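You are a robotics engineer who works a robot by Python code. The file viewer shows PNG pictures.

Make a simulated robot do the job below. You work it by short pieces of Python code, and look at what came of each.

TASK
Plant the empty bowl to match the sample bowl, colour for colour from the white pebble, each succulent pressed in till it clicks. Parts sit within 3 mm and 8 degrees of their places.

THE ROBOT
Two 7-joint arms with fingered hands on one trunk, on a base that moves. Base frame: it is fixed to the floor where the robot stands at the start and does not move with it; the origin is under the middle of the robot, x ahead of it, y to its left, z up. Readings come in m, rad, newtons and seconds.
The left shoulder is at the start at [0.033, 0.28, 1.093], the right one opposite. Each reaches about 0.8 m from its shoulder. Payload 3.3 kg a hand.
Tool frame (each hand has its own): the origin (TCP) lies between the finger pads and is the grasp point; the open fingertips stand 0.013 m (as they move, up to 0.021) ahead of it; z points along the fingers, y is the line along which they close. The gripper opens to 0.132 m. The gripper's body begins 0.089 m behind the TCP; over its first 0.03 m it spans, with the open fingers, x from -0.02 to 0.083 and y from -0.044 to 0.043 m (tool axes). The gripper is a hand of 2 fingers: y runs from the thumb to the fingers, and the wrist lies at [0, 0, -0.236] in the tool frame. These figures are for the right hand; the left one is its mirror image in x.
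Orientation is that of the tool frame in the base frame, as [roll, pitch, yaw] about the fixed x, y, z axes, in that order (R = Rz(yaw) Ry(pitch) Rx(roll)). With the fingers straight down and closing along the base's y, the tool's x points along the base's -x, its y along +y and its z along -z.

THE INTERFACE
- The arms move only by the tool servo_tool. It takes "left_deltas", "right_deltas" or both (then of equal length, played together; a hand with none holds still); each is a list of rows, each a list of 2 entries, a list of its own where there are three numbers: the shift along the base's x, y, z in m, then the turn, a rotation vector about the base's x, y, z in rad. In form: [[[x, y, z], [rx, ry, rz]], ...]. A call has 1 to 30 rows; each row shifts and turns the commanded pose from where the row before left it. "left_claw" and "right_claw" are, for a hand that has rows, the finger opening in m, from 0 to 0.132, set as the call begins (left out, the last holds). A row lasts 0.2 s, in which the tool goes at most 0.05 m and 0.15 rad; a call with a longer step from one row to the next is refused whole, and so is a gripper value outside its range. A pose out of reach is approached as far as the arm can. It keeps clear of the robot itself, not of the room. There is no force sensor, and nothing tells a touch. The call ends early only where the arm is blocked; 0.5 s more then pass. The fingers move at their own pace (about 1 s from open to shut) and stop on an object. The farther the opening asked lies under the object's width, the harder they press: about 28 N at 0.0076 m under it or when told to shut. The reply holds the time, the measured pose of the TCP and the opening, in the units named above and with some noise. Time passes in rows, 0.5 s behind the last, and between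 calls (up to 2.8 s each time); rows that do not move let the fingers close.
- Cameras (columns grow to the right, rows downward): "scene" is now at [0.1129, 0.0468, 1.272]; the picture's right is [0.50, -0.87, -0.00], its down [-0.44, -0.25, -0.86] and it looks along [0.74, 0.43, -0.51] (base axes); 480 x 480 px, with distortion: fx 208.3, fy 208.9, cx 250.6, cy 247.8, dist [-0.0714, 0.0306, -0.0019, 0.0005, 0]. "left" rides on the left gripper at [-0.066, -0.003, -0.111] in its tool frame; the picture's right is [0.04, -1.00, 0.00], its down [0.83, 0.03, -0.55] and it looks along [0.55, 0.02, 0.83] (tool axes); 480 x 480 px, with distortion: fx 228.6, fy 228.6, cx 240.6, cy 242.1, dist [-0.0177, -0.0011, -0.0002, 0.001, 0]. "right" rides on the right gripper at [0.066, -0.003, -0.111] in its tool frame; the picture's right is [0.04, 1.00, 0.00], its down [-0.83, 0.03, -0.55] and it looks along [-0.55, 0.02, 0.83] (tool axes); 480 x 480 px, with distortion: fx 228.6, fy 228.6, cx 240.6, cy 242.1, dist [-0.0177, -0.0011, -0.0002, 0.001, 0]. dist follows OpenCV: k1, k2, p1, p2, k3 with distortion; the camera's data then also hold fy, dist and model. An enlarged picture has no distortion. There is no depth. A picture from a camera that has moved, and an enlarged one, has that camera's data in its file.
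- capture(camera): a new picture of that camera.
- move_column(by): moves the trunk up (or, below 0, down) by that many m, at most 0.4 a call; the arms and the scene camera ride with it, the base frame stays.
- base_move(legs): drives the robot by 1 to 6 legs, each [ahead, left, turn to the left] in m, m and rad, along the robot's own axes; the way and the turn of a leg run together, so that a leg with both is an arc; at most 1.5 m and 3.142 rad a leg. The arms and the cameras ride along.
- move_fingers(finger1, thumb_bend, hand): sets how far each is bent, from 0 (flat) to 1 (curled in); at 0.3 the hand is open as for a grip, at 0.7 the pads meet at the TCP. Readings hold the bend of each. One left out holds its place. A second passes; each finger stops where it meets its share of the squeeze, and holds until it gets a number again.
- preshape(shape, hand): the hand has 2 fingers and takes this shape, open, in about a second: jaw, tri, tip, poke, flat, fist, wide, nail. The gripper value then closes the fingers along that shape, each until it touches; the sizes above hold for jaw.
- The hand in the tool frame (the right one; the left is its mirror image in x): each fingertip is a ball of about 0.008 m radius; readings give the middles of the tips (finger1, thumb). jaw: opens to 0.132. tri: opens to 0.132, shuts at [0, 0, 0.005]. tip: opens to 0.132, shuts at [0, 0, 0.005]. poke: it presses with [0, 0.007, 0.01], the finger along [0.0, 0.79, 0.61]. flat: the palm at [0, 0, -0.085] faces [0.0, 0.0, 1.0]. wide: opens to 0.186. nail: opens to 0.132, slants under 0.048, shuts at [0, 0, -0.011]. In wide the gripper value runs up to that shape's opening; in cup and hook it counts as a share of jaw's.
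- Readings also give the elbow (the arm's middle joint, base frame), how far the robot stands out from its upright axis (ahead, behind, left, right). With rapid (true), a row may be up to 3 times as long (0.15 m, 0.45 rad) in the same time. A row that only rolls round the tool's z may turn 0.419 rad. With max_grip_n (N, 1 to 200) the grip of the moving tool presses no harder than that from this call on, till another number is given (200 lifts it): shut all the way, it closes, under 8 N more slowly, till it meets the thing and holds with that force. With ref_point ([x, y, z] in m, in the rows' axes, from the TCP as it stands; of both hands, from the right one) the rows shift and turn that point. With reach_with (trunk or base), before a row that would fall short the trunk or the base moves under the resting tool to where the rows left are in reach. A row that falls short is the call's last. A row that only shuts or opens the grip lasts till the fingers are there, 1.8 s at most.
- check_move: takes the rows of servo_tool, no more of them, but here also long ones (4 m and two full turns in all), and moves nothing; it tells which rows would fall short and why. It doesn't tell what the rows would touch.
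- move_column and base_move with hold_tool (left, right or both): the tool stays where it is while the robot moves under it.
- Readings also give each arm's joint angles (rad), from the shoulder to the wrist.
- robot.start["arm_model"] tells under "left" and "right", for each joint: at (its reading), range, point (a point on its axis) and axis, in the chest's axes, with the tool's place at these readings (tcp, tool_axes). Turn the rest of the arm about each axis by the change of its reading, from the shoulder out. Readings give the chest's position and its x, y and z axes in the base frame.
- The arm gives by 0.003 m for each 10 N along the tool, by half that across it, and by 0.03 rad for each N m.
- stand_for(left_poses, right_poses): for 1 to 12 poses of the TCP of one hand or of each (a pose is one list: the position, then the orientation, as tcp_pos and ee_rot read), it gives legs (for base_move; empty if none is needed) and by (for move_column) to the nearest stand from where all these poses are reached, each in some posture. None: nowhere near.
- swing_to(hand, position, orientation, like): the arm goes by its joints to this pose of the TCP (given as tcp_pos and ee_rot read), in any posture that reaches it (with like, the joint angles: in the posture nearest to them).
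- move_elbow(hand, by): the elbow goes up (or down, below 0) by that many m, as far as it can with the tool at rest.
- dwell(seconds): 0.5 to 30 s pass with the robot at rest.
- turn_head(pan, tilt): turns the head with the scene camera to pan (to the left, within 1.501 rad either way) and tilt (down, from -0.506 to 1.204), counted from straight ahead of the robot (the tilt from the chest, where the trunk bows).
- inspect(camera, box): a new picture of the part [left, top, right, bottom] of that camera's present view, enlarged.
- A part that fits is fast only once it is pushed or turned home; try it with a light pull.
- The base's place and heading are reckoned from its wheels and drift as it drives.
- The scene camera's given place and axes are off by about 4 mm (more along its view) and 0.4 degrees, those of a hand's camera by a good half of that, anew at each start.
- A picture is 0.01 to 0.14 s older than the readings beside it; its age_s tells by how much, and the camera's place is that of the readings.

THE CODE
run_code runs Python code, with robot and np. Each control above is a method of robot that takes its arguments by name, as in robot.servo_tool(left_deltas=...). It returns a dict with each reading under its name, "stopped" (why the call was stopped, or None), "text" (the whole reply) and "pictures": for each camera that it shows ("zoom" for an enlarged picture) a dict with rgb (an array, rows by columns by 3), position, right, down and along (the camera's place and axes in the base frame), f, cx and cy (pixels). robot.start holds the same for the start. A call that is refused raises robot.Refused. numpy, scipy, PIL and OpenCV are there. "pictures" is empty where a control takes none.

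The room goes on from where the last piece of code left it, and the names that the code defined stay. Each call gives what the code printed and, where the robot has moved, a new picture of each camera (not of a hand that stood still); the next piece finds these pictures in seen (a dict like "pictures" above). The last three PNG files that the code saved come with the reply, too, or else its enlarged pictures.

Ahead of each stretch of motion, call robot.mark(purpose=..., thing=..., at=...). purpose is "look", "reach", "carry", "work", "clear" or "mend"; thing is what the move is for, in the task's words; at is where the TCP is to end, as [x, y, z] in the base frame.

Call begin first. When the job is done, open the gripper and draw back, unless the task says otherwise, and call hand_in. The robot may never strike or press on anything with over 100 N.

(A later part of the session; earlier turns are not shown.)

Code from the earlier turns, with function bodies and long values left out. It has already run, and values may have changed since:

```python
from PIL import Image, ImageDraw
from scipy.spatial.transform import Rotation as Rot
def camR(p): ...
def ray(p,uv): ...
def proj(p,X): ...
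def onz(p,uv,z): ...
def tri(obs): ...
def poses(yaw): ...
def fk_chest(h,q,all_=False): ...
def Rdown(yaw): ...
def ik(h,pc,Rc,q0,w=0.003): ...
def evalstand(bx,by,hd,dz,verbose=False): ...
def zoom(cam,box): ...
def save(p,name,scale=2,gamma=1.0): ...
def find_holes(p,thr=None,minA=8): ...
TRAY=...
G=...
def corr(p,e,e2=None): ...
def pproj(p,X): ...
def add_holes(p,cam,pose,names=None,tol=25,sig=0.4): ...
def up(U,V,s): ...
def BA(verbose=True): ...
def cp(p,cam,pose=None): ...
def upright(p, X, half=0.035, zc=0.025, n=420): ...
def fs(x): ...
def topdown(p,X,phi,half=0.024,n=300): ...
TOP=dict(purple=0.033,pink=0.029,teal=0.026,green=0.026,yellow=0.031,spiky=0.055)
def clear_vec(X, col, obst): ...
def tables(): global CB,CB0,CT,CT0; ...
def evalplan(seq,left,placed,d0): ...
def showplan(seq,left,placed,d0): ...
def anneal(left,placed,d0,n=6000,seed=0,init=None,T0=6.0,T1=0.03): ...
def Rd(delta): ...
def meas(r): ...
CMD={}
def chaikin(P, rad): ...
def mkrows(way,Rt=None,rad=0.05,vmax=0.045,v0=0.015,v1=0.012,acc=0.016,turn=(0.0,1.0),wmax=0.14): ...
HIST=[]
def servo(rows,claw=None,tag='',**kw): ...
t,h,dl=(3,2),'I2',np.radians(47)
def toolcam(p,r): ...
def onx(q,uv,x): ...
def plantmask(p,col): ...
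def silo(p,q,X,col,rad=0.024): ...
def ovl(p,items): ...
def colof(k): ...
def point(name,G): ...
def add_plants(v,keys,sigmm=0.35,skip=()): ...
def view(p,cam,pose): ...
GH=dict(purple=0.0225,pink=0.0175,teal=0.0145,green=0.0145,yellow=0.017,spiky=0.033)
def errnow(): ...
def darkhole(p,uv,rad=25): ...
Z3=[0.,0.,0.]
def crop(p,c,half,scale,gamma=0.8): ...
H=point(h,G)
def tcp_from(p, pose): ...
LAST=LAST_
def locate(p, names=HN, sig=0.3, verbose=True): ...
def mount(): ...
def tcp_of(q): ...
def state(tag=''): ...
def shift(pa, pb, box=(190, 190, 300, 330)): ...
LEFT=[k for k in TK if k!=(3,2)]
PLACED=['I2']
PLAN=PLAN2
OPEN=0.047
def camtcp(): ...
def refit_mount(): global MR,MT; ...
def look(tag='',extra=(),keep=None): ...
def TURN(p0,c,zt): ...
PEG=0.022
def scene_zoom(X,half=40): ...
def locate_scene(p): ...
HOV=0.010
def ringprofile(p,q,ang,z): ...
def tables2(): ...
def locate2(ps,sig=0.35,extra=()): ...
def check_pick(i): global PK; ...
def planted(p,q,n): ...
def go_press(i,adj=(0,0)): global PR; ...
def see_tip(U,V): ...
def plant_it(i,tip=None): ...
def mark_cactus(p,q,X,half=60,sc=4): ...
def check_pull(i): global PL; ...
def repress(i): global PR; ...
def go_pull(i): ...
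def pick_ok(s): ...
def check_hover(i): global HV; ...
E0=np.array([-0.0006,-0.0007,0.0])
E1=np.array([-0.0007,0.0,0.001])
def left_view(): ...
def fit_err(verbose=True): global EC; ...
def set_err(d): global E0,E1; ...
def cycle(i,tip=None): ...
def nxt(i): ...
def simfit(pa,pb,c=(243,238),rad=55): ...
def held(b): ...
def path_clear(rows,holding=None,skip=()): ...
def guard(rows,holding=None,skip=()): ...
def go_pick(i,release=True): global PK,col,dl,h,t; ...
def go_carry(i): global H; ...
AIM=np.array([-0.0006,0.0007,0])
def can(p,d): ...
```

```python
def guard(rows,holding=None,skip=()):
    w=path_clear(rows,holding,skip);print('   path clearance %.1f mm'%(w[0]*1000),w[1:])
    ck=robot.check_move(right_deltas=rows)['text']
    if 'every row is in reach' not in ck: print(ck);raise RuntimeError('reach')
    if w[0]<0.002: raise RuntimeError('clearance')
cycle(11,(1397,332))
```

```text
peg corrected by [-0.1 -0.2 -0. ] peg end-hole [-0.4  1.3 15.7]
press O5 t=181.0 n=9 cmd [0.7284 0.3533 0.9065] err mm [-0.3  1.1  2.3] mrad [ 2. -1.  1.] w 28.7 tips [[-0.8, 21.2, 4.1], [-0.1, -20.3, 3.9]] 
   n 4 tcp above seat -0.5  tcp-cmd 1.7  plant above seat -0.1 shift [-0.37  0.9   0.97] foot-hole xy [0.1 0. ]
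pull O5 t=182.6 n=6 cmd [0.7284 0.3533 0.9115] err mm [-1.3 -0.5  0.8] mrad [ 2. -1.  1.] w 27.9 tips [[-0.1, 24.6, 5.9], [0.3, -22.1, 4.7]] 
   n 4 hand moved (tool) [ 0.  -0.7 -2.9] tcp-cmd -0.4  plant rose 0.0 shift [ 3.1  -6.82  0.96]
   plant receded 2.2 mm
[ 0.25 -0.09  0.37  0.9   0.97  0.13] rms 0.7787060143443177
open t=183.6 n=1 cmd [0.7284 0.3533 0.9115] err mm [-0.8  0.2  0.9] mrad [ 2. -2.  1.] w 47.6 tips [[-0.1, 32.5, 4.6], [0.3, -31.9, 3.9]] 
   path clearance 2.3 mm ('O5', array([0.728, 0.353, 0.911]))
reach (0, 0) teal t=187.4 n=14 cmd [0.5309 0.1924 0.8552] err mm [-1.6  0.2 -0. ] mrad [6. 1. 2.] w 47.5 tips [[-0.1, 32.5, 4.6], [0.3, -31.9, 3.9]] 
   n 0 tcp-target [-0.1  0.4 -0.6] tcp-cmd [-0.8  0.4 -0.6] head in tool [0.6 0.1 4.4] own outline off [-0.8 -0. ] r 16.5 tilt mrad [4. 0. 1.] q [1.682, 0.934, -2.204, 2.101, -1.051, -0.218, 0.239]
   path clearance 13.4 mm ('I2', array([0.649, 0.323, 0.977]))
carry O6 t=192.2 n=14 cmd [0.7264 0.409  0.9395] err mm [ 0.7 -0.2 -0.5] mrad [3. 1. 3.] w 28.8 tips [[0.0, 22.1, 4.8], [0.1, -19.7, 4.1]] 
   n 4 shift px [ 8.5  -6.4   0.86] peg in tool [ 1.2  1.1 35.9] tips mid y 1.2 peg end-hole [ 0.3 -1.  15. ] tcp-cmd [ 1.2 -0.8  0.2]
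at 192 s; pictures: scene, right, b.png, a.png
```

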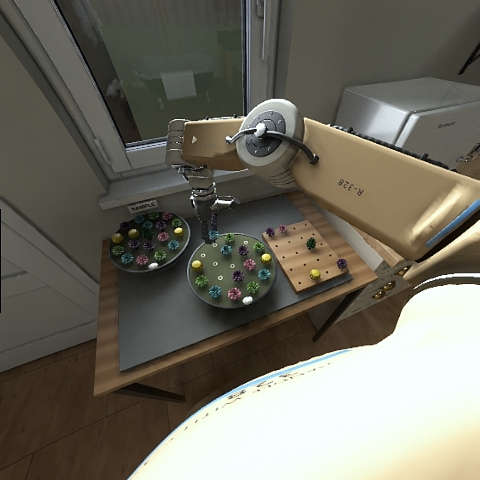

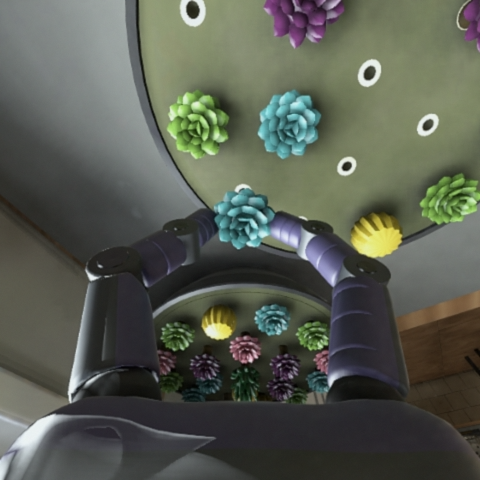

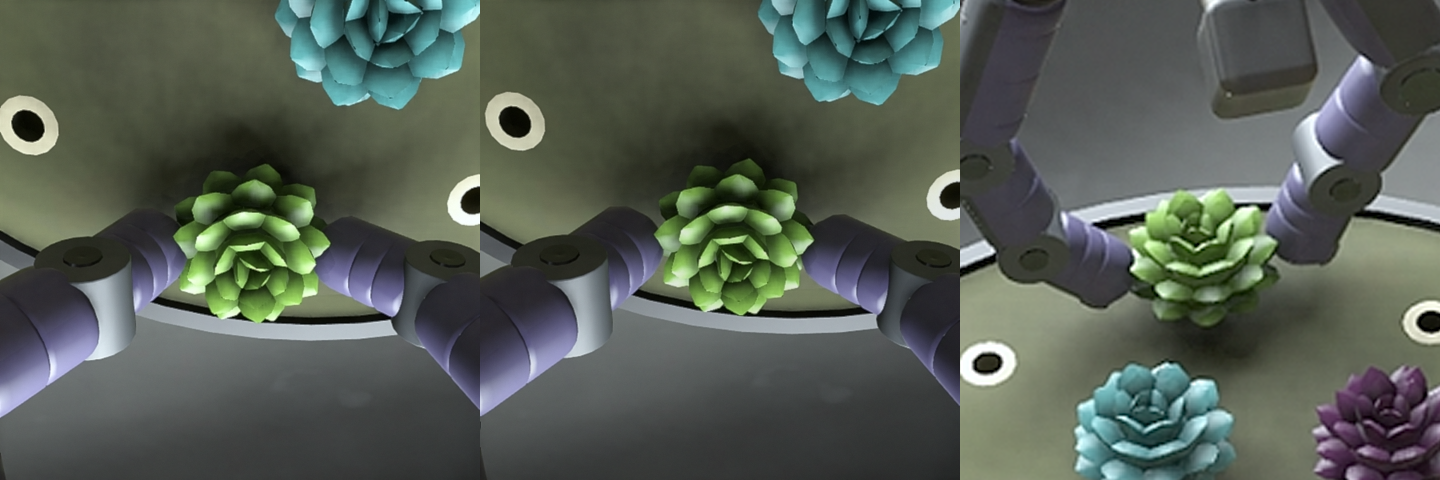

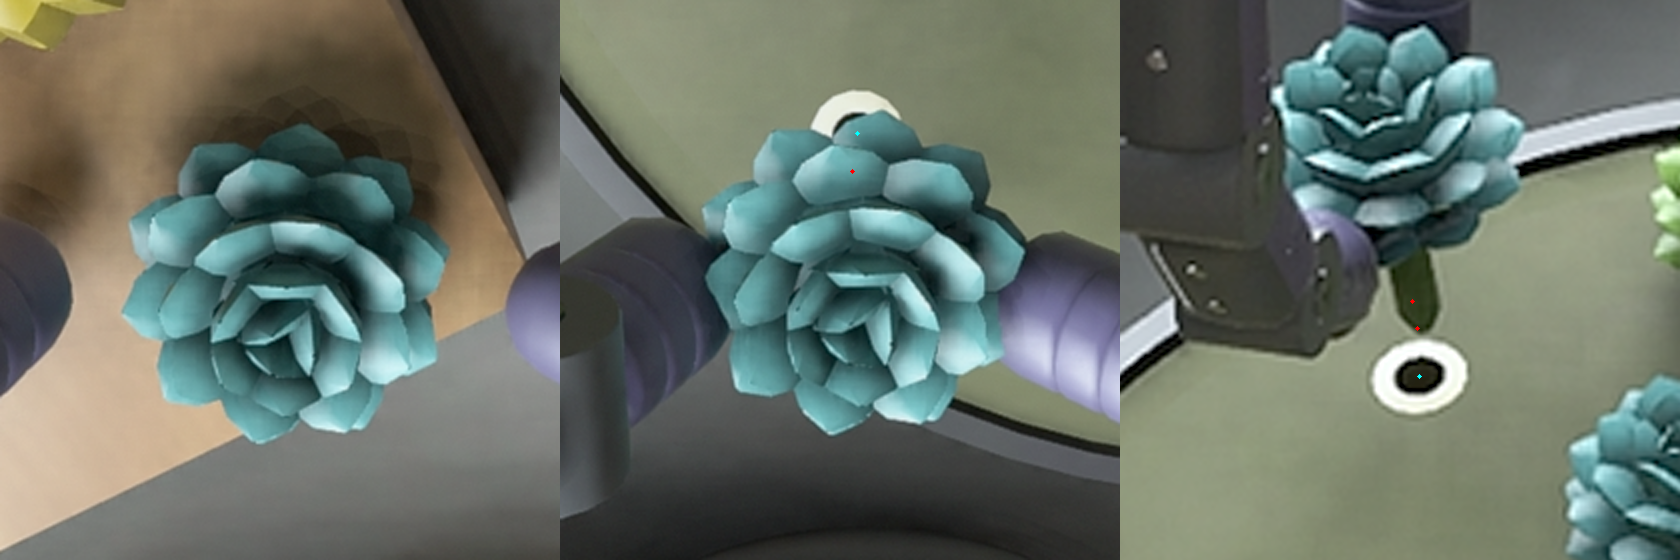

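```python
def guard(rows,holding=None,skip=()):
    if holding is None: skip=[PLACED[-1]]
    w=path_clear(rows,holding,skip);print('   path clearance %.1f mm'%(w[0]*1000),w[1:])
    ck=robot.check_move(right_deltas=rows)['text']
    if 'every row is in reach' not in ck: print(ck);raise RuntimeError('reach')
    if w[0]<0.002: raise RuntimeError('clearance')
AIM=np.array([-0.0005,0.0010,0])
cycle(12,(1422,333))
```

```text
peg corrected by [-0.8 -0.4 -0.3] peg end-hole [-0.4 -1.4 14.7]
press O6 t=194.3 n=9 cmd [0.7275 0.4101 0.9049] err mm [0.8 0.  1.8] mrad [3. 1. 3.] w 29.2 tips [[0.1, 21.7, 3.8], [0.1, -19.7, 4.1]] 
   n 2 tcp above seat -0.1  tcp-cmd 2.1  plant above seat 0.7 shift [-0.67  1.77  0.96] foot-hole xy [0.3 0.2]
pull O6 t=195.8 n=6 cmd [0.7275 0.4101 0.9103] err mm [-0.6  0.1 -2. ] mrad [3. 1. 3.] w 28.2 tips [[-0.1, 23.4, 4.7], [-0.2, -22.1, 5.6]] 
   n 2 hand moved (tool) [ 0.4  0.  -2.2] tcp-cmd -1.1  plant rose -0.4 shift [ 0.36 -4.66  0.94]
   plant receded 2.1 mm
[0.2  0.02 0.46 0.84 0.96 0.1 ] rms 0.8022557920913163
open t=196.9 n=1 cmd [0.7275 0.4101 0.9103] err mm [ 0.6 -1.2  0.1] mrad [3. 1. 3.] w 46.7 tips [[-0.8, 32.1, 5.2], [0.7, -31.6, 5.1]] 
   path clearance 4.1 mm ((4, 0), array([0.747, 0.201, 0.873]))
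reach (4, 0) purple t=200.4 n=12 cmd [0.747  0.2013 0.8627] err mm [-0.8  0.3 -0.3] mrad [ 4. -1.  2.] w 47.1 tips [[-0.8, 32.1, 5.2], [0.7, -31.6, 5.1]] 
   n 2 tcp-target [ 0.5  0.9 -1.1] tcp-cmd [-0.2  0.1 -1.1] head in tool [1.  1.  3.9] own outline off [-0.3 -0.6] r 15.5 tilt mrad [3. 2. 1.] q [1.55, 0.387, -2.227, 0.733, -1.059, 0.457, -1.159]
   path clearance 12.8 mm ('I2', array([0.667, 0.323, 0.984]))
carry I5 t=205.0 n=13 cmd [0.6001 0.425  0.9465] err mm [-0.8 -2.   1.8] mrad [ 4. -1.  2.] w 30.8 tips [[-0.7, 22.1, 3.2], [0.4, -21.1, 4.2]] 
   n 3 shift px [-0.05  3.11  0.82] peg in tool [ 0.7  1.  42.9] tips mid y 0.5 peg end-hole [ 0.3 -0.9 15.8] tcp-cmd [ 1.2 -1.4  1. ]
at 205 s; pictures: scene, right, b.png, a.png
```

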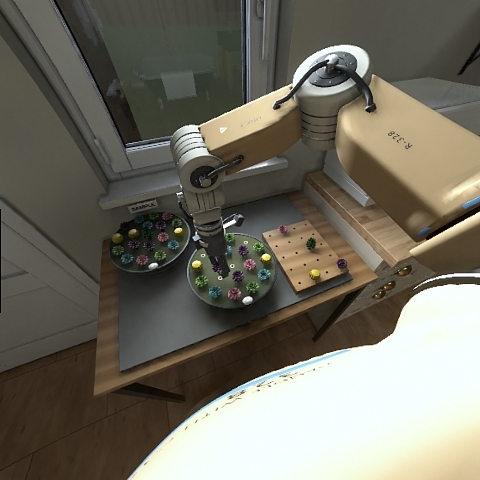

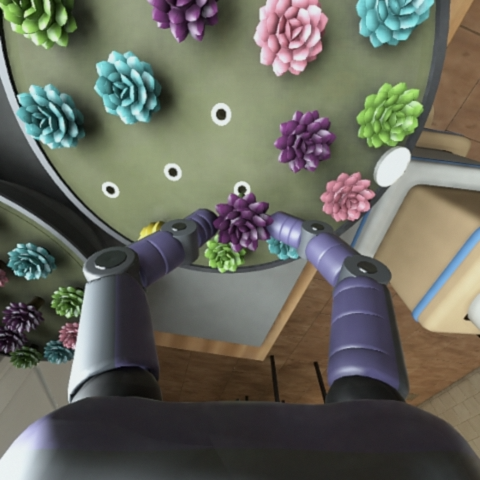

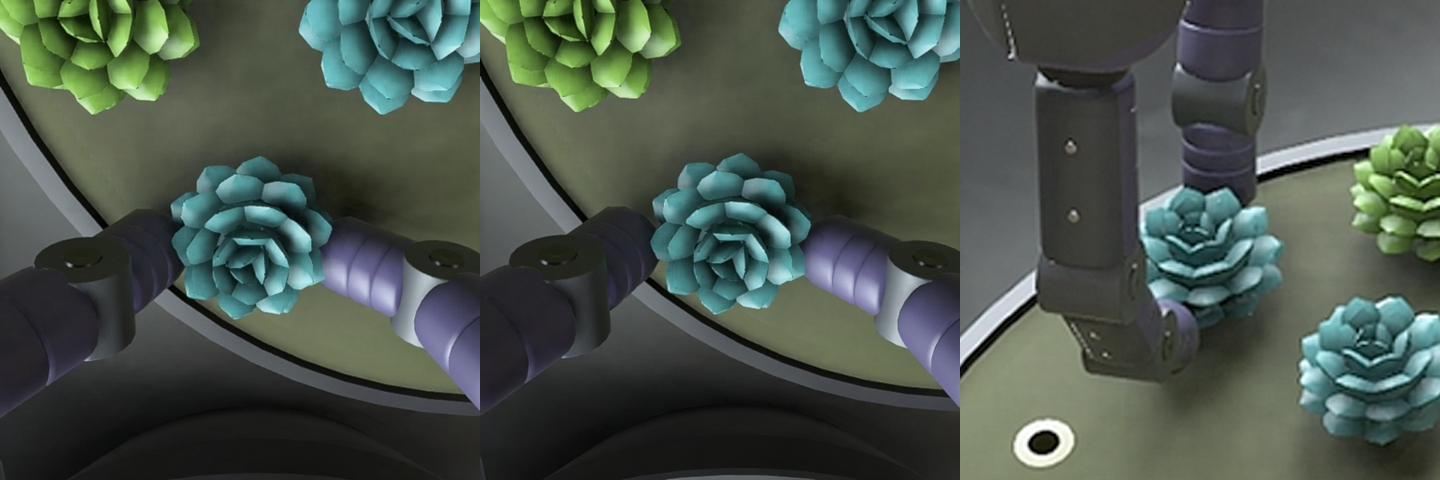

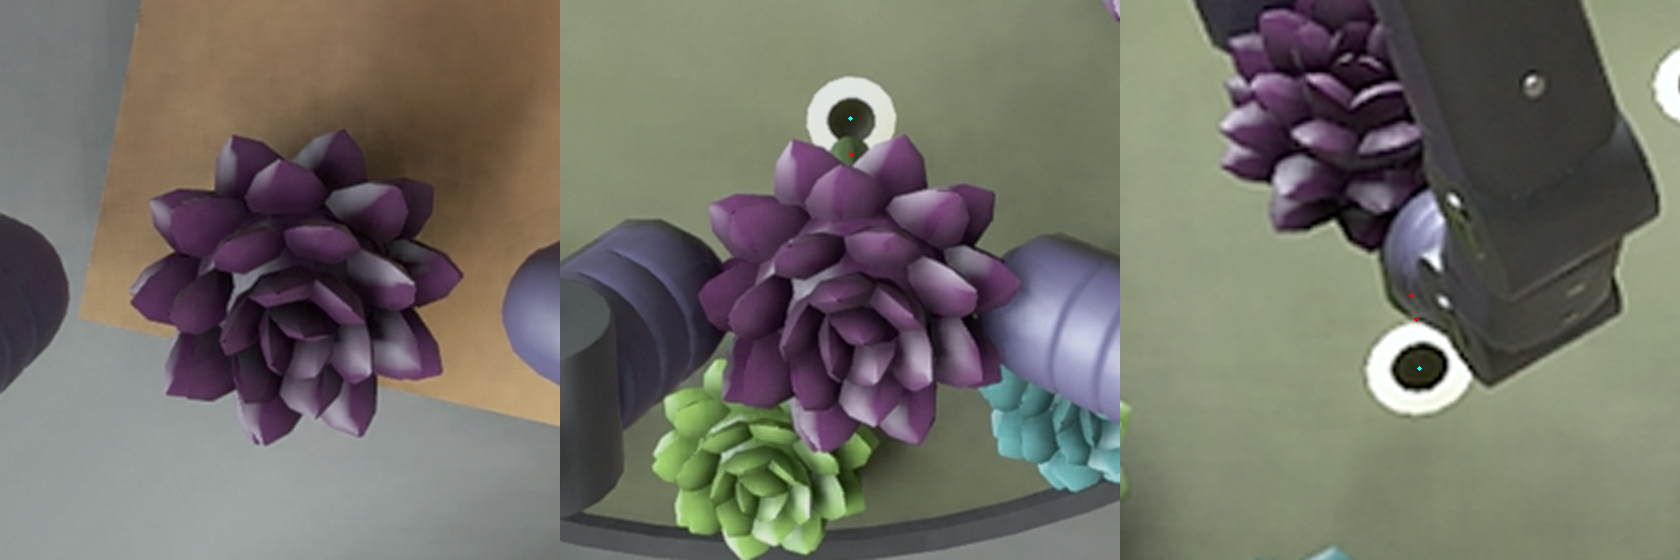

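```python
cycle(13)
```

```text
press I5 t=207.1 n=9 cmd [0.6004 0.4254 0.9117] err mm [-0.3 -0.6  1.5] mrad [4. 1. 2.] w 31.3 tips [[-0.7, 22.1, 3.2], [-0.4, -20.7, 2.2]] 
   n 4 tcp above seat -1.0  tcp-cmd 1.2  plant above seat -0.2 shift [1.08 1.77 0.97] foot-hole xy [0.2 0.2]
pull I5 t=208.7 n=6 cmd [0.6004 0.4254 0.9162] err mm [ 0.8 -0.9 -0.8] mrad [4. 1. 2.] w 30.0 tips [[-0.5, 23.4, 6.5], [0.6, -22.0, 3.8]] 
   n 4 hand moved (tool) [ 0.4 -0.3 -2.6] tcp-cmd -0.7  plant rose 0.0 shift [ 1.96 -4.86  0.95]
   plant receded 2.5 mm
[0.17 0.09 0.51 0.75 0.96 0.11] rms 0.8101607992147
open t=209.7 n=1 cmd [0.6004 0.4254 0.9162] err mm [-0.6 -0.9 -0.9] mrad [ 4. -1.  2.] w 46.2 tips [[-0.1, 31.7, 5.7], [-0.5, -31.3, 5.3]] 
   path clearance 3.9 mm ((0, 1), array([0.533, 0.141, 0.869]))
reach (0, 1) yellow t=213.4 n=13 cmd [0.5325 0.1413 0.8572] err mm [-0.1  0.6 -0.2] mrad [-2.  4.  6.] w 46.5 tips [[-0.1, 31.7, 5.7], [-0.5, -31.3, 5.3]] 
   n 1 tcp-target [2.1 0.7 1.2] tcp-cmd [ 1.9 -0.3  1.2] head in tool [-1.   2.   6.2]  tilt mrad [-3.  4.  5.] q [1.66, 1.121, -2.145, 2.065, -1.107, -0.202, -1.278]
   path clearance 17.1 mm ('O2', array([0.589, 0.273, 0.981]))
carry I4 t=218.0 n=14 cmd [0.6536 0.4259 0.9433] err mm [0.1 0.2 1.2] mrad [-3.  3.  6.] w 28.3 tips [[-0.2, 21.4, 4.5], [0.3, -21.3, 4.0]] 
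   n 4 shift px [-9.68 -0.36  0.53] peg in tool [-1.   0.9 39.7] tips mid y 0.0 peg end-hole [ 0.3  0.5 15.6] tcp-cmd [1.1 0.4 0.8]
at 218 s; pictures: scene, right, b.png, a.png
```

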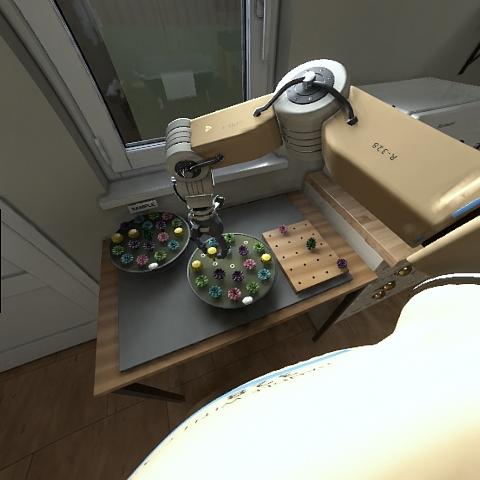

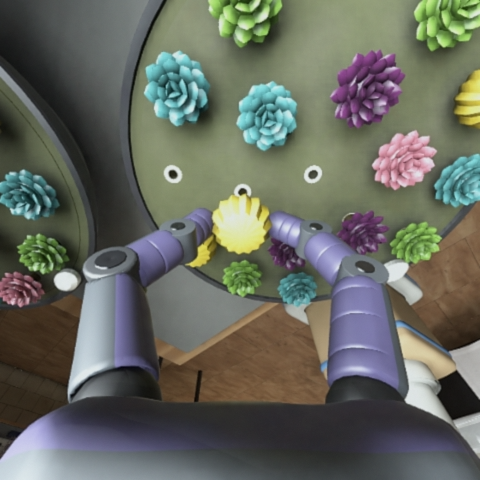

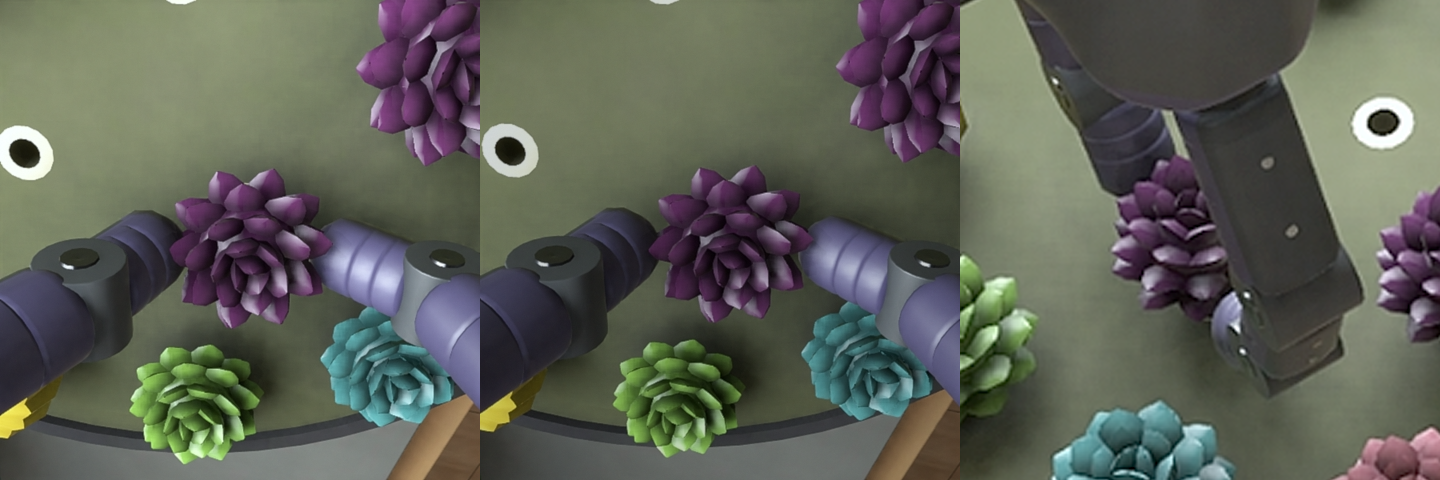

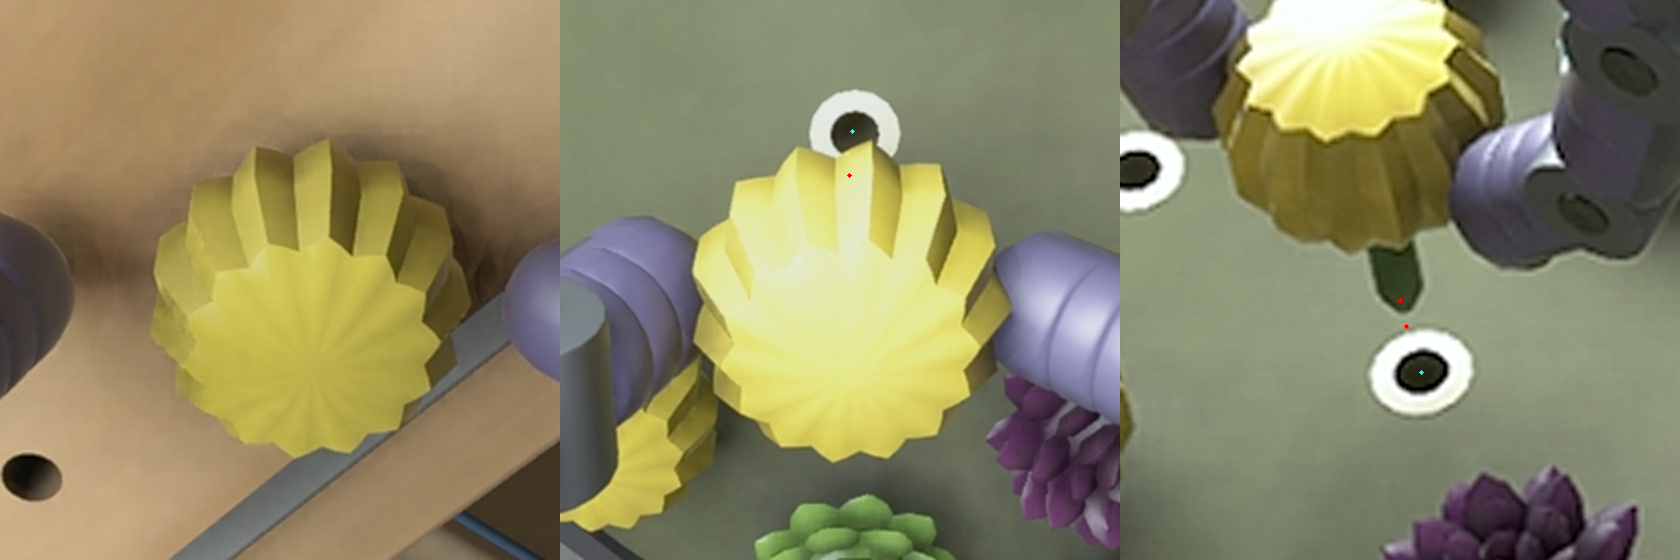

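```python
cycle(14,(1404,315))
```

```text
peg corrected by [ 1.2 -0.2  0.4] peg end-hole [ 1.5  0.4 16. ]
press I4 t=220.3 n=9 cmd [0.6527 0.4255 0.9083] err mm [-0.6  1.5  0.6] mrad [-3.  5.  6.] w 29.2 tips [[-0.2, 21.4, 4.5], [0.3, -21.3, 4.0]] 
   n 1 tcp above seat -0.8  tcp-cmd 1.4  plant above seat 0.2 shift [1.52 2.21 0.94] foot-hole xy [ 0.3 -0.3]
pull I4 t=221.9 n=6 cmd [0.6527 0.4255 0.913 ] err mm [-0.5 -1.3 -0.8] mrad [-3.  5.  6.] w 29.8 tips [[0.5, 23.1, 6.2], [0.2, -24.2, 4.6]] 
   n 2 hand moved (tool) [ 0.6  0.2 -1.6] tcp-cmd -1.7  plant rose -0.1 shift [-3.73 -2.41  0.96]
   plant receded 2.9 mm
[0.23 0.18 0.5  0.84 1.03 0.05] rms 0.7946226208728884
open t=223.0 n=1 cmd [0.6527 0.4255 0.913 ] err mm [-1.6 -0.5 -0.7] mrad [-4.  4.  6.] w 47.8 tips [[0.5, 31.9, 5.6], [0.0, -31.9, 5.2]] 
   path clearance 3.9 mm ((4, 1), array([0.749, 0.147, 0.868]))
reach (4, 1) pink t=228.8 n=23 cmd [0.7488 0.1475 0.8577] err mm [-1.2 -0.5  0.8] mrad [ 4. -0.  3.] w 47.9 tips [[0.5, 31.9, 5.6], [0.0, -31.9, 5.2]] 
   n 0 tcp-target [-0.6 -3.4  1.8] tcp-cmd [-1.2 -2.4  1.8] head in tool [-1.5  2.   6.8] own outline off [ 0.1 -1.6] r 16.5 tilt mrad [1. 1. 4.] q [1.475, 0.431, -2.108, 0.515, -1.164, 0.443, 0.049]
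   path clearance 18.6 mm ('I2', array([0.702, 0.307, 0.944]))
carry O4 t=232.9 n=11 cmd [0.7025 0.3073 0.9444] err mm [-0.2 -0.3 -0.5] mrad [ 4. -0.  5.] w 29.0 tips [[-0.5, 23.0, 5.0], [-0.6, -19.8, 4.4]] 
   n 4 shift px [ 7.67 -0.06  0.87] peg in tool [-1.5  3.  40.8] tips mid y 1.6 peg end-hole [-1.1  1.1 14.6] tcp-cmd [-1.  -0.1 -0.2]
at 233 s; pictures: scene, right, b.png, a.png
```

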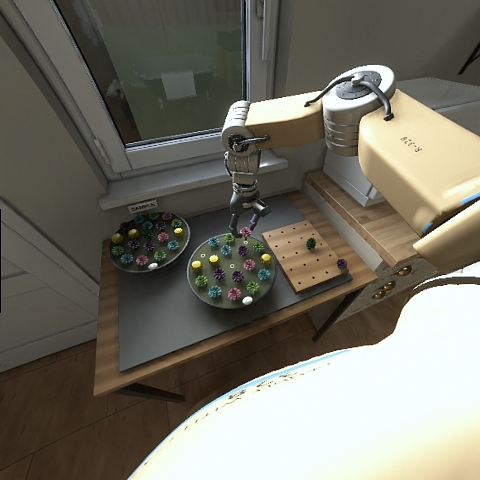

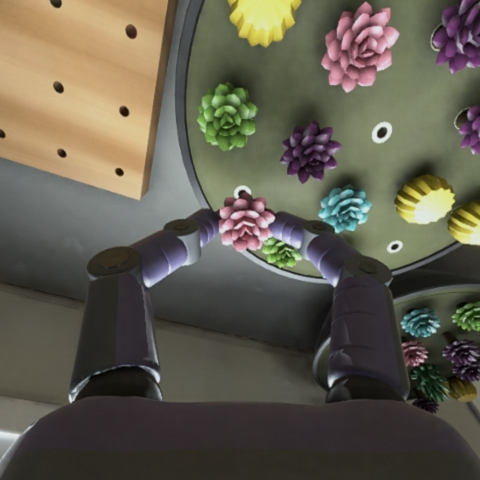

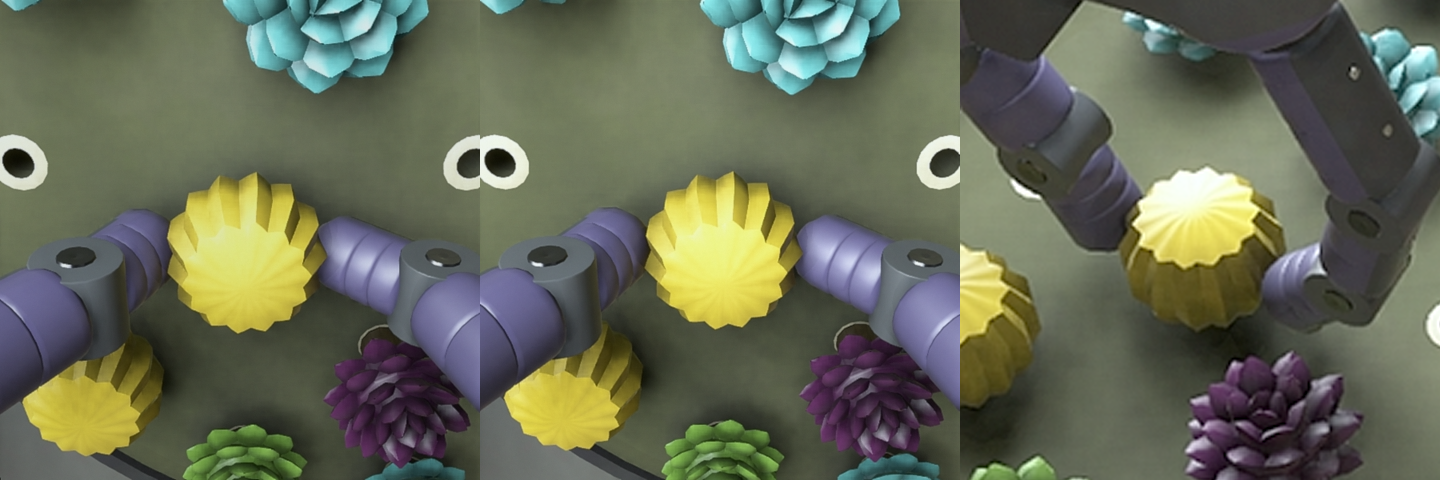

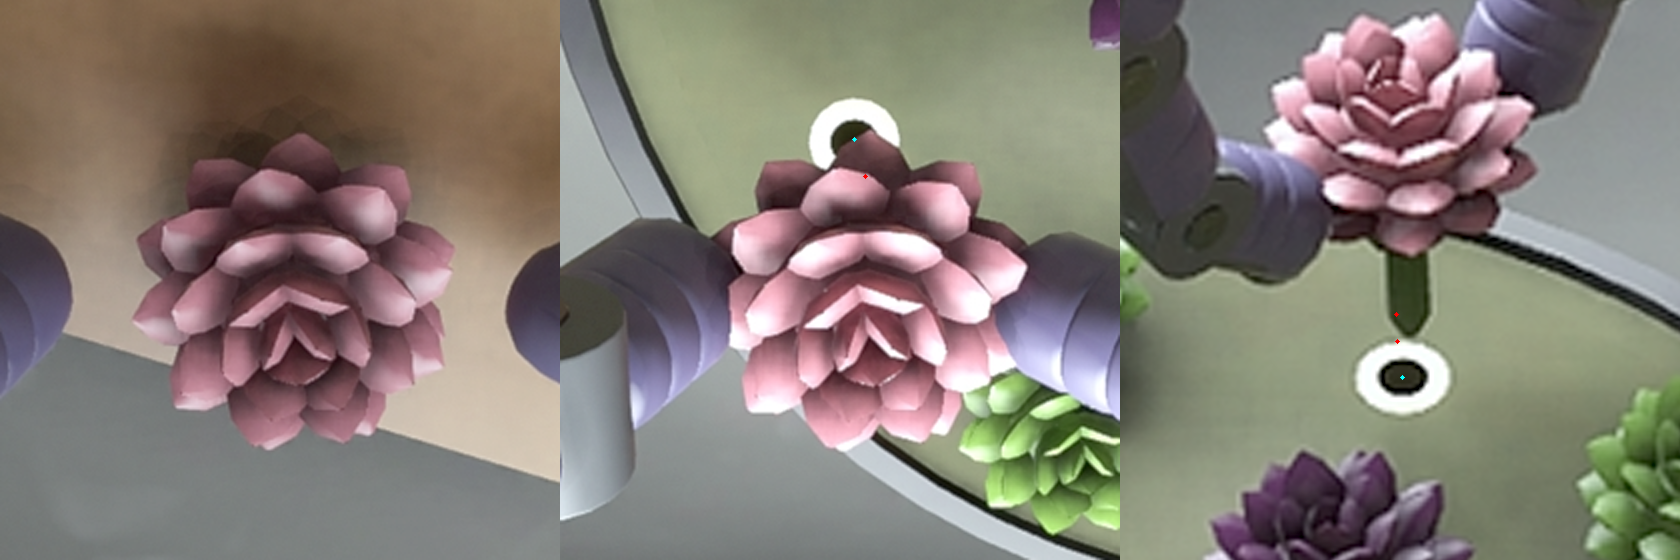

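```python
PLAN[16],PLAN[17]=PLAN[17],PLAN[16];print(PLAN[16:])
cycle(15,(1410,341))
```

```text
[((0, 3), 'O7', -0.17453292519943295), ((2, 2), 'C', 0.0)]
   peg corrected by [-0.5 -1.5 -0. ] peg end-hole [-1.6 -0.5 14.6]
press O4 t=235.0 n=9 cmd [0.704  0.3077 0.9096] err mm [-0.3 -0.6  0.6] mrad [5. 3. 3.] w 29.3 tips [[-0.6, 22.9, 3.4], [-0.6, -19.8, 4.4]] 
   n 6 tcp above seat -1.5  tcp-cmd 0.7  plant above seat -1.4 shift [-1.47  0.14  0.97] foot-hole xy [ 0.4 -0.1]
pull O4 t=236.5 n=6 cmd [0.704  0.3077 0.9136] err mm [-0.8 -0.6  0.2] mrad [ 2. -1.  5.] w 29.8 tips [[-0.1, 25.1, 4.9], [0.6, -22.6, 4.8]] 
   n 5 hand moved (tool) [ 0.4 -0.1 -2.3] tcp-cmd -1.0  plant rose 0.1 shift [-0.17 -4.02  0.96]
   plant receded 2.1 mm
[ 0.13  0.08  0.39  0.84  1.02 -0.06] rms 0.8226272908305725
open t=237.5 n=1 cmd [0.704  0.3077 0.9136] err mm [-1.3 -1.8 -0.7] mrad [ 2. -1.  5.] w 45.5 tips [[-0.3, 32.2, 5.8], [-0.2, -31.7, 4.9]] 
   path clearance 4.0 mm ((0, 3), array([0.536, 0.035, 0.869]))
reach (0, 3) purple t=240.7 n=13 cmd [0.5364 0.035  0.8627] err mm [-1.2 -1.8  1.8] mrad [ 1. -3. -2.] w 45.5 tips [[-0.3, 32.2, 5.8], [-0.2, -31.7, 4.9]] 
   n 4 tcp-target [-1.4 -1.4  1.4] tcp-cmd [-1.6 -0.4  1.4] head in tool [-1.1  1.7  6.4] own outline off [-0.  0.] r 15.7 tilt mrad [ 2. -2. -2.] q [1.772, 1.417, -2.194, 1.888, -1.14, -0.11, 0.815]
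   path clearance 15.4 mm ('I2', array([0.648, 0.325, 0.987]))
carry O7 t=246.2 n=17 cmd [0.697  0.4516 0.949 ] err mm [-0.3 -1.4  1.4] mrad [ 1. -3. -0.] w 27.1 tips [[0.3, 21.9, 5.3], [-0.2, -21.0, 3.9]] 
   n 2 shift px [-0.27  5.85  0.76] peg in tool [-1.7  1.6 45.4] tips mid y 0.4 peg end-hole [ 0.7 -1.5 16.7] tcp-cmd [-0.8 -0.8  1.9]
at 246 s; pictures: scene, right, b.png, a.png
```

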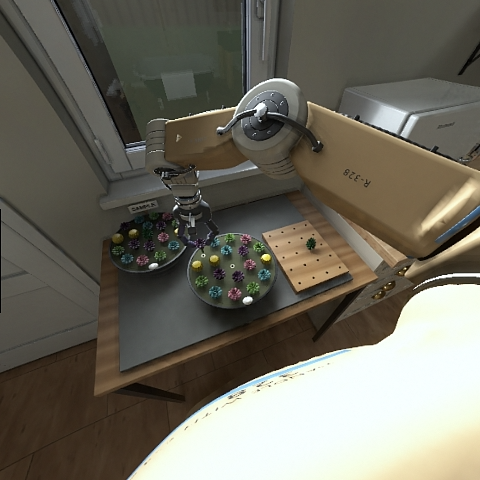

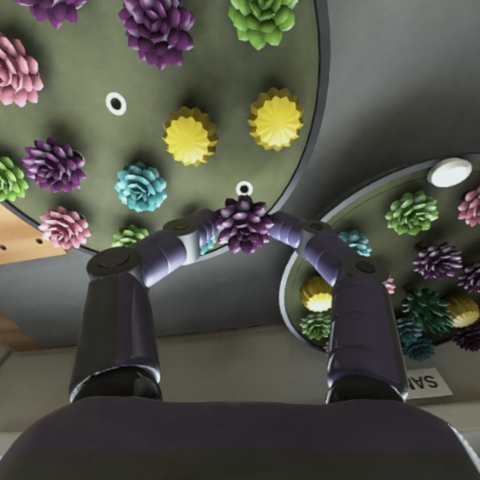

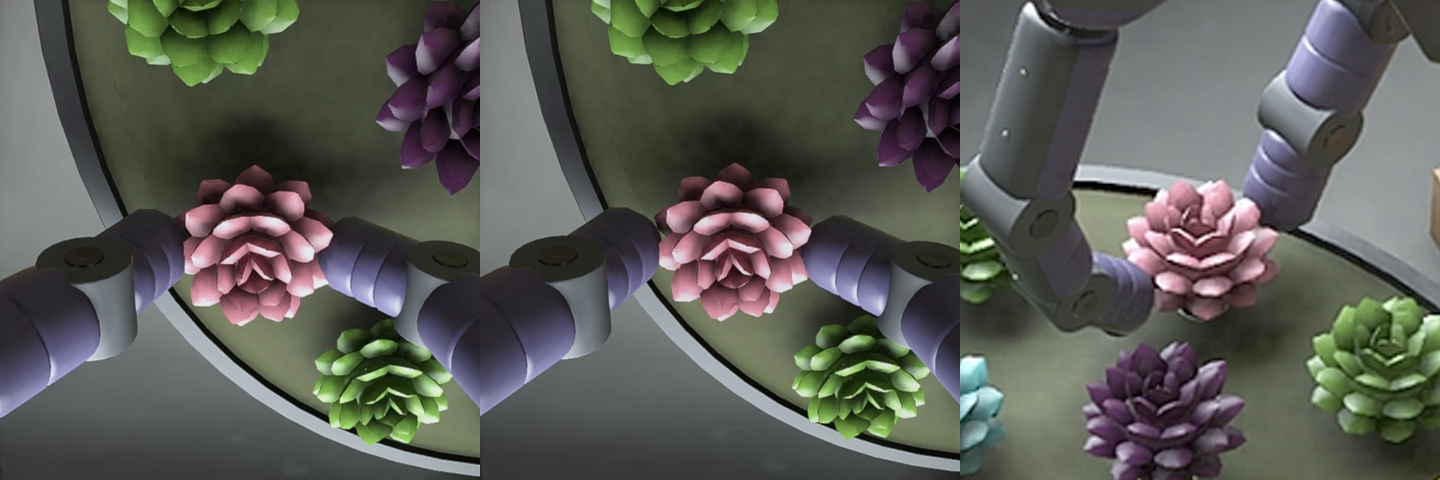

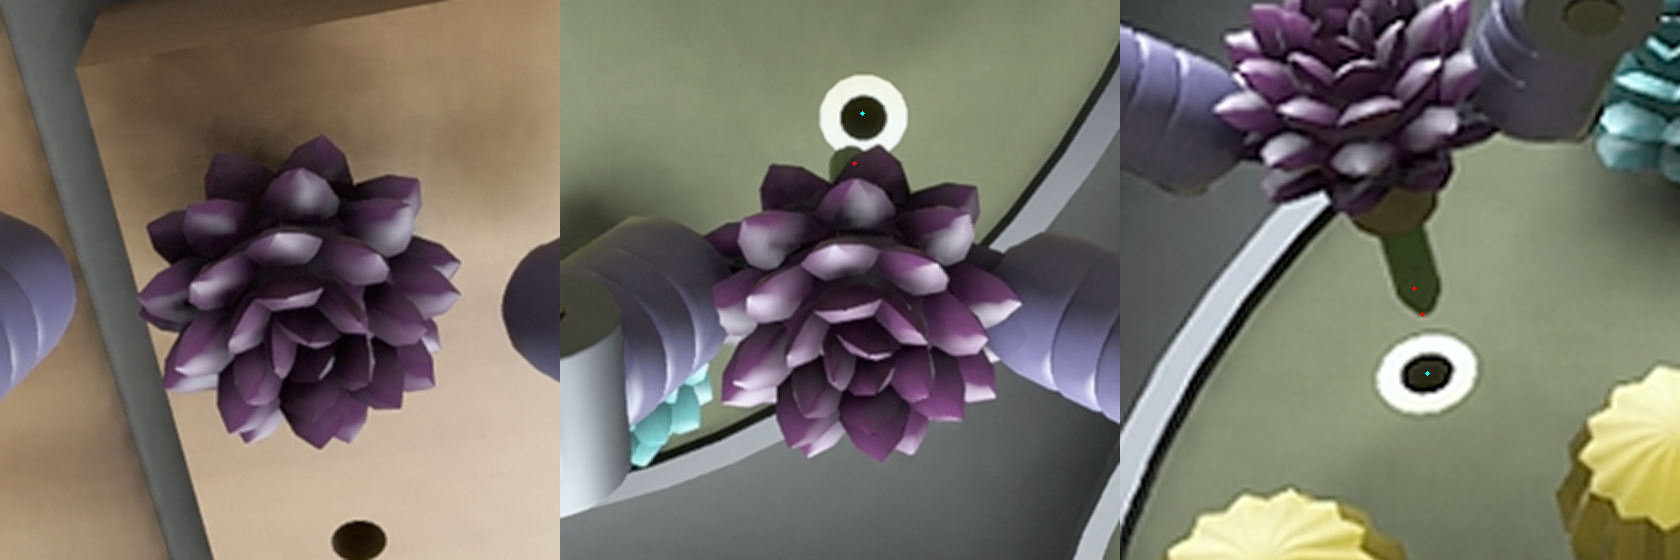

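```python
GH['spiky']=0.034
b=plant_it(16,(1425,315))
if held(b):
    fit_err(False);set_err(PLAN[17][2]);s=go_pick(17)
else: print('NOT HELD')
```

```text
peg corrected by [-0.2 -0.3 -0.1] peg end-hole [ 0.6 -1.8 16.6]
press O7 t=248.3 n=9 cmd [0.6964 0.453  0.9142] err mm [ 0.3 -0.5  0.4] mrad [ 1. -5. -2.] w 27.4 tips [[0.3, 21.9, 5.3], [-0.2, -21.0, 3.9]] 
   n 2 tcp above seat -2.7  tcp-cmd -0.5  plant above seat -2.4 shift [-1.72  0.59  0.95] foot-hole xy [ 0.3 -0.7]
NOT AT SEAT
NOT HELD
at 248 s; pictures: scene, right, 493_zoom.png, 494_zoom.png
```

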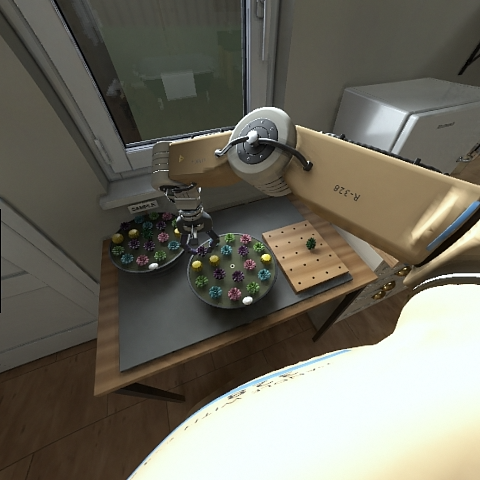

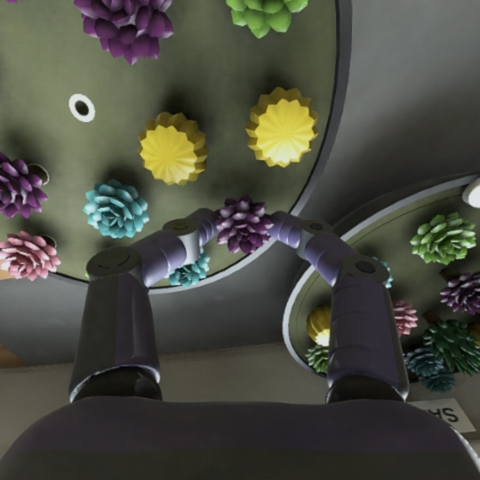

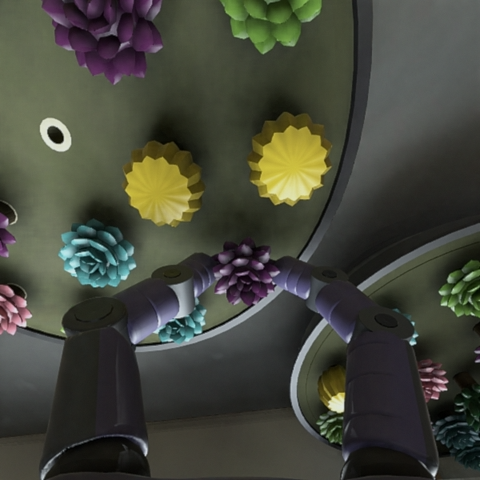

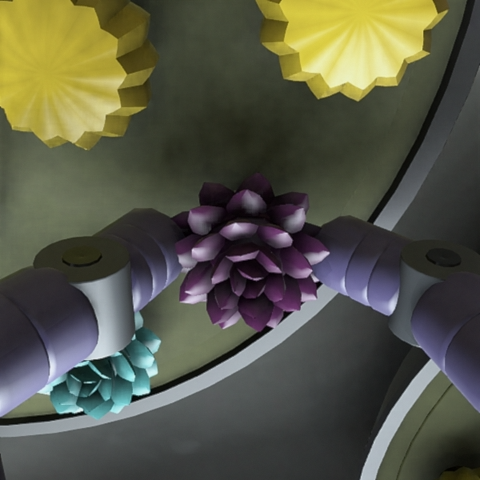

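```python
b=go_pull(16)
S=scene_zoom(H+[0,0,0.02]);qs=locate_scene(S)
Image.fromarray(upright(qs,H)).save('c.png')
if held(b):
    fit_err(False);set_err(PLAN[17][2]);s=go_pick(17)
else: print('NOT HELD')
```

```text
pull O7 t=250.0 n=6 cmd [0.6964 0.453  0.9171] err mm [-0.5 -1.2 -0.1] mrad [-1. -3. -2.] w 28.0 tips [[0.8, 24.4, 5.2], [-0.6, -22.1, 4.8]] 
   n 2 hand moved (tool) [ 0.6  0.6 -2.8] tcp-cmd -0.5  plant rose 0.9 shift [-0.21 -2.23  0.97]
   plant receded 1.8 mm
[-0.01  0.05  0.29  0.75  0.95 -0.17] rms 0.8304398035834921
open t=251.2 n=1 cmd [0.6964 0.453  0.9171] err mm [-0.8 -0.7  0.7] mrad [-1. -5. -2.] w 47.0 tips [[-0.1, 31.8, 5.6], [-0.3, -33.3, 3.4]] 
   path clearance 4.1 mm ((2, 2), array([0.643, 0.091, 0.895]))
reach (2, 2) spiky t=255.1 n=14 cmd [0.6426 0.0914 0.8742] err mm [-0.3 -1.1 -0.2] mrad [ 2. -3. -1.] w 47.2 tips [[-0.1, 31.8, 5.6], [-0.3, -33.3, 3.4]] 
   n 8 tcp-target [-1.1 -0.6 -0.4] tcp-cmd [-1.6  0.3 -0.4] head in tool [-1.1  0.6  4.6]  tilt mrad [ 1. -2. -1.] q [1.709, 0.995, -2.171, 1.506, -1.079, 0.096, 0.714]
at 255 s; pictures: scene, right, b.png, c.png, a.png
```

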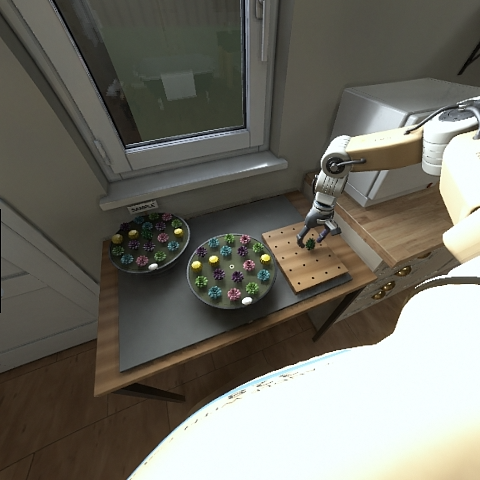

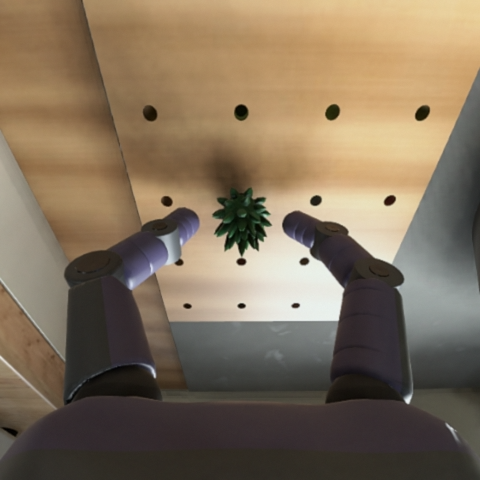

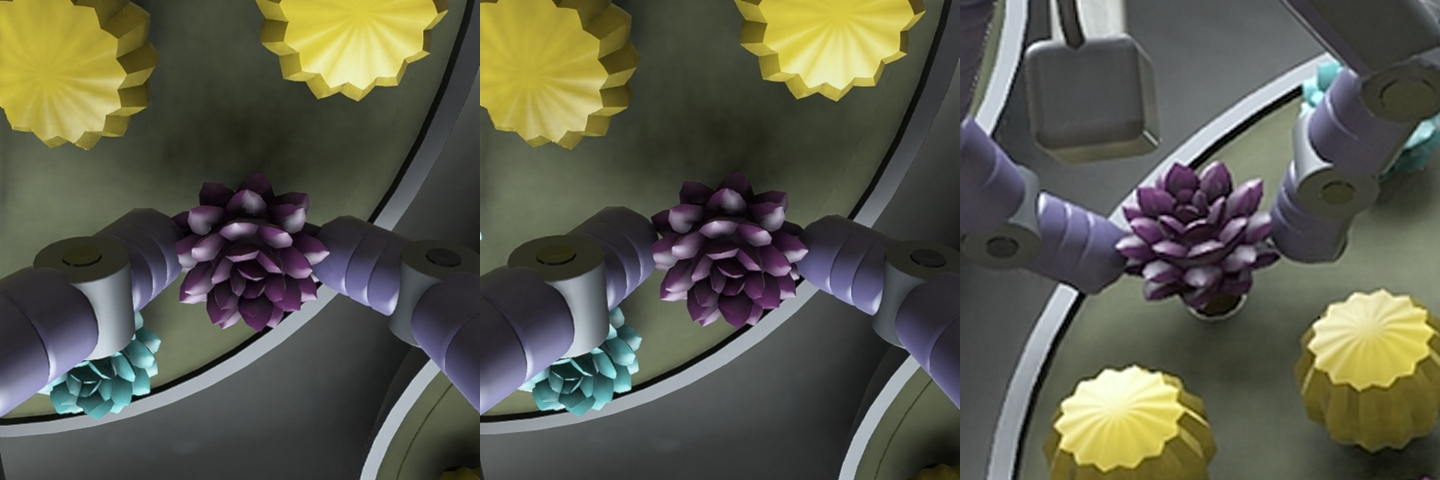

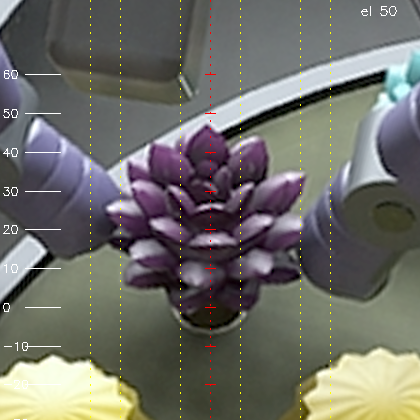

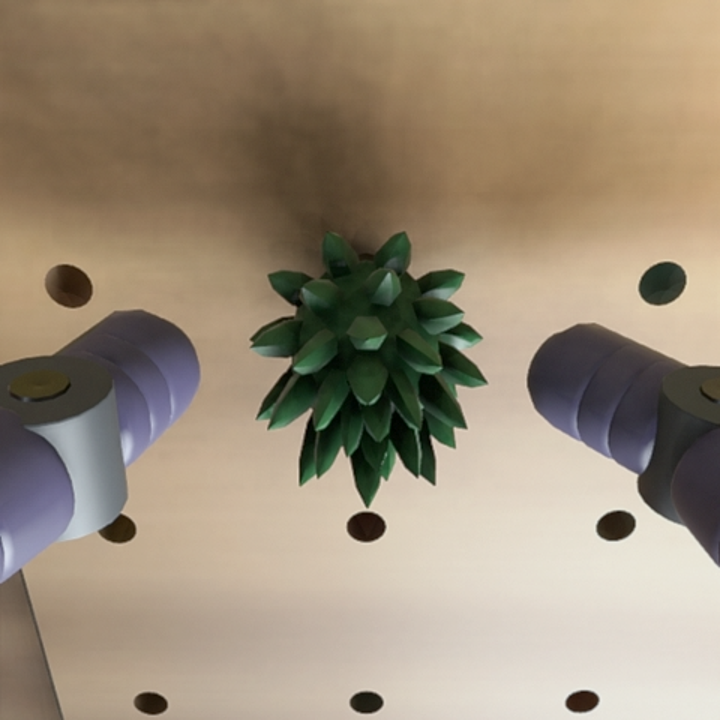

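```python
s=go_carry(17)
```

```text
path clearance 14.7 mm ('I2', array([0.63 , 0.343, 0.994]))
carry C t=259.7 n=14 cmd [0.6279 0.3777 0.9587] err mm [-1.8 -0.1  0.2] mrad [ 2. -3. -1.] w 30.2 tips [[-0.4, 20.7, 4.7], [-0.2, -22.6, 4.1]] 
   n 3 shift px [-2.89  2.7   0.47] peg in tool [-1.4 -0.  55.1] tips mid y -0.9 peg end-hole [-0.6 -1.1 15.9] tcp-cmd [-1.7 -0.1  1.1]
at 260 s; pictures: scene, right, a.png
```

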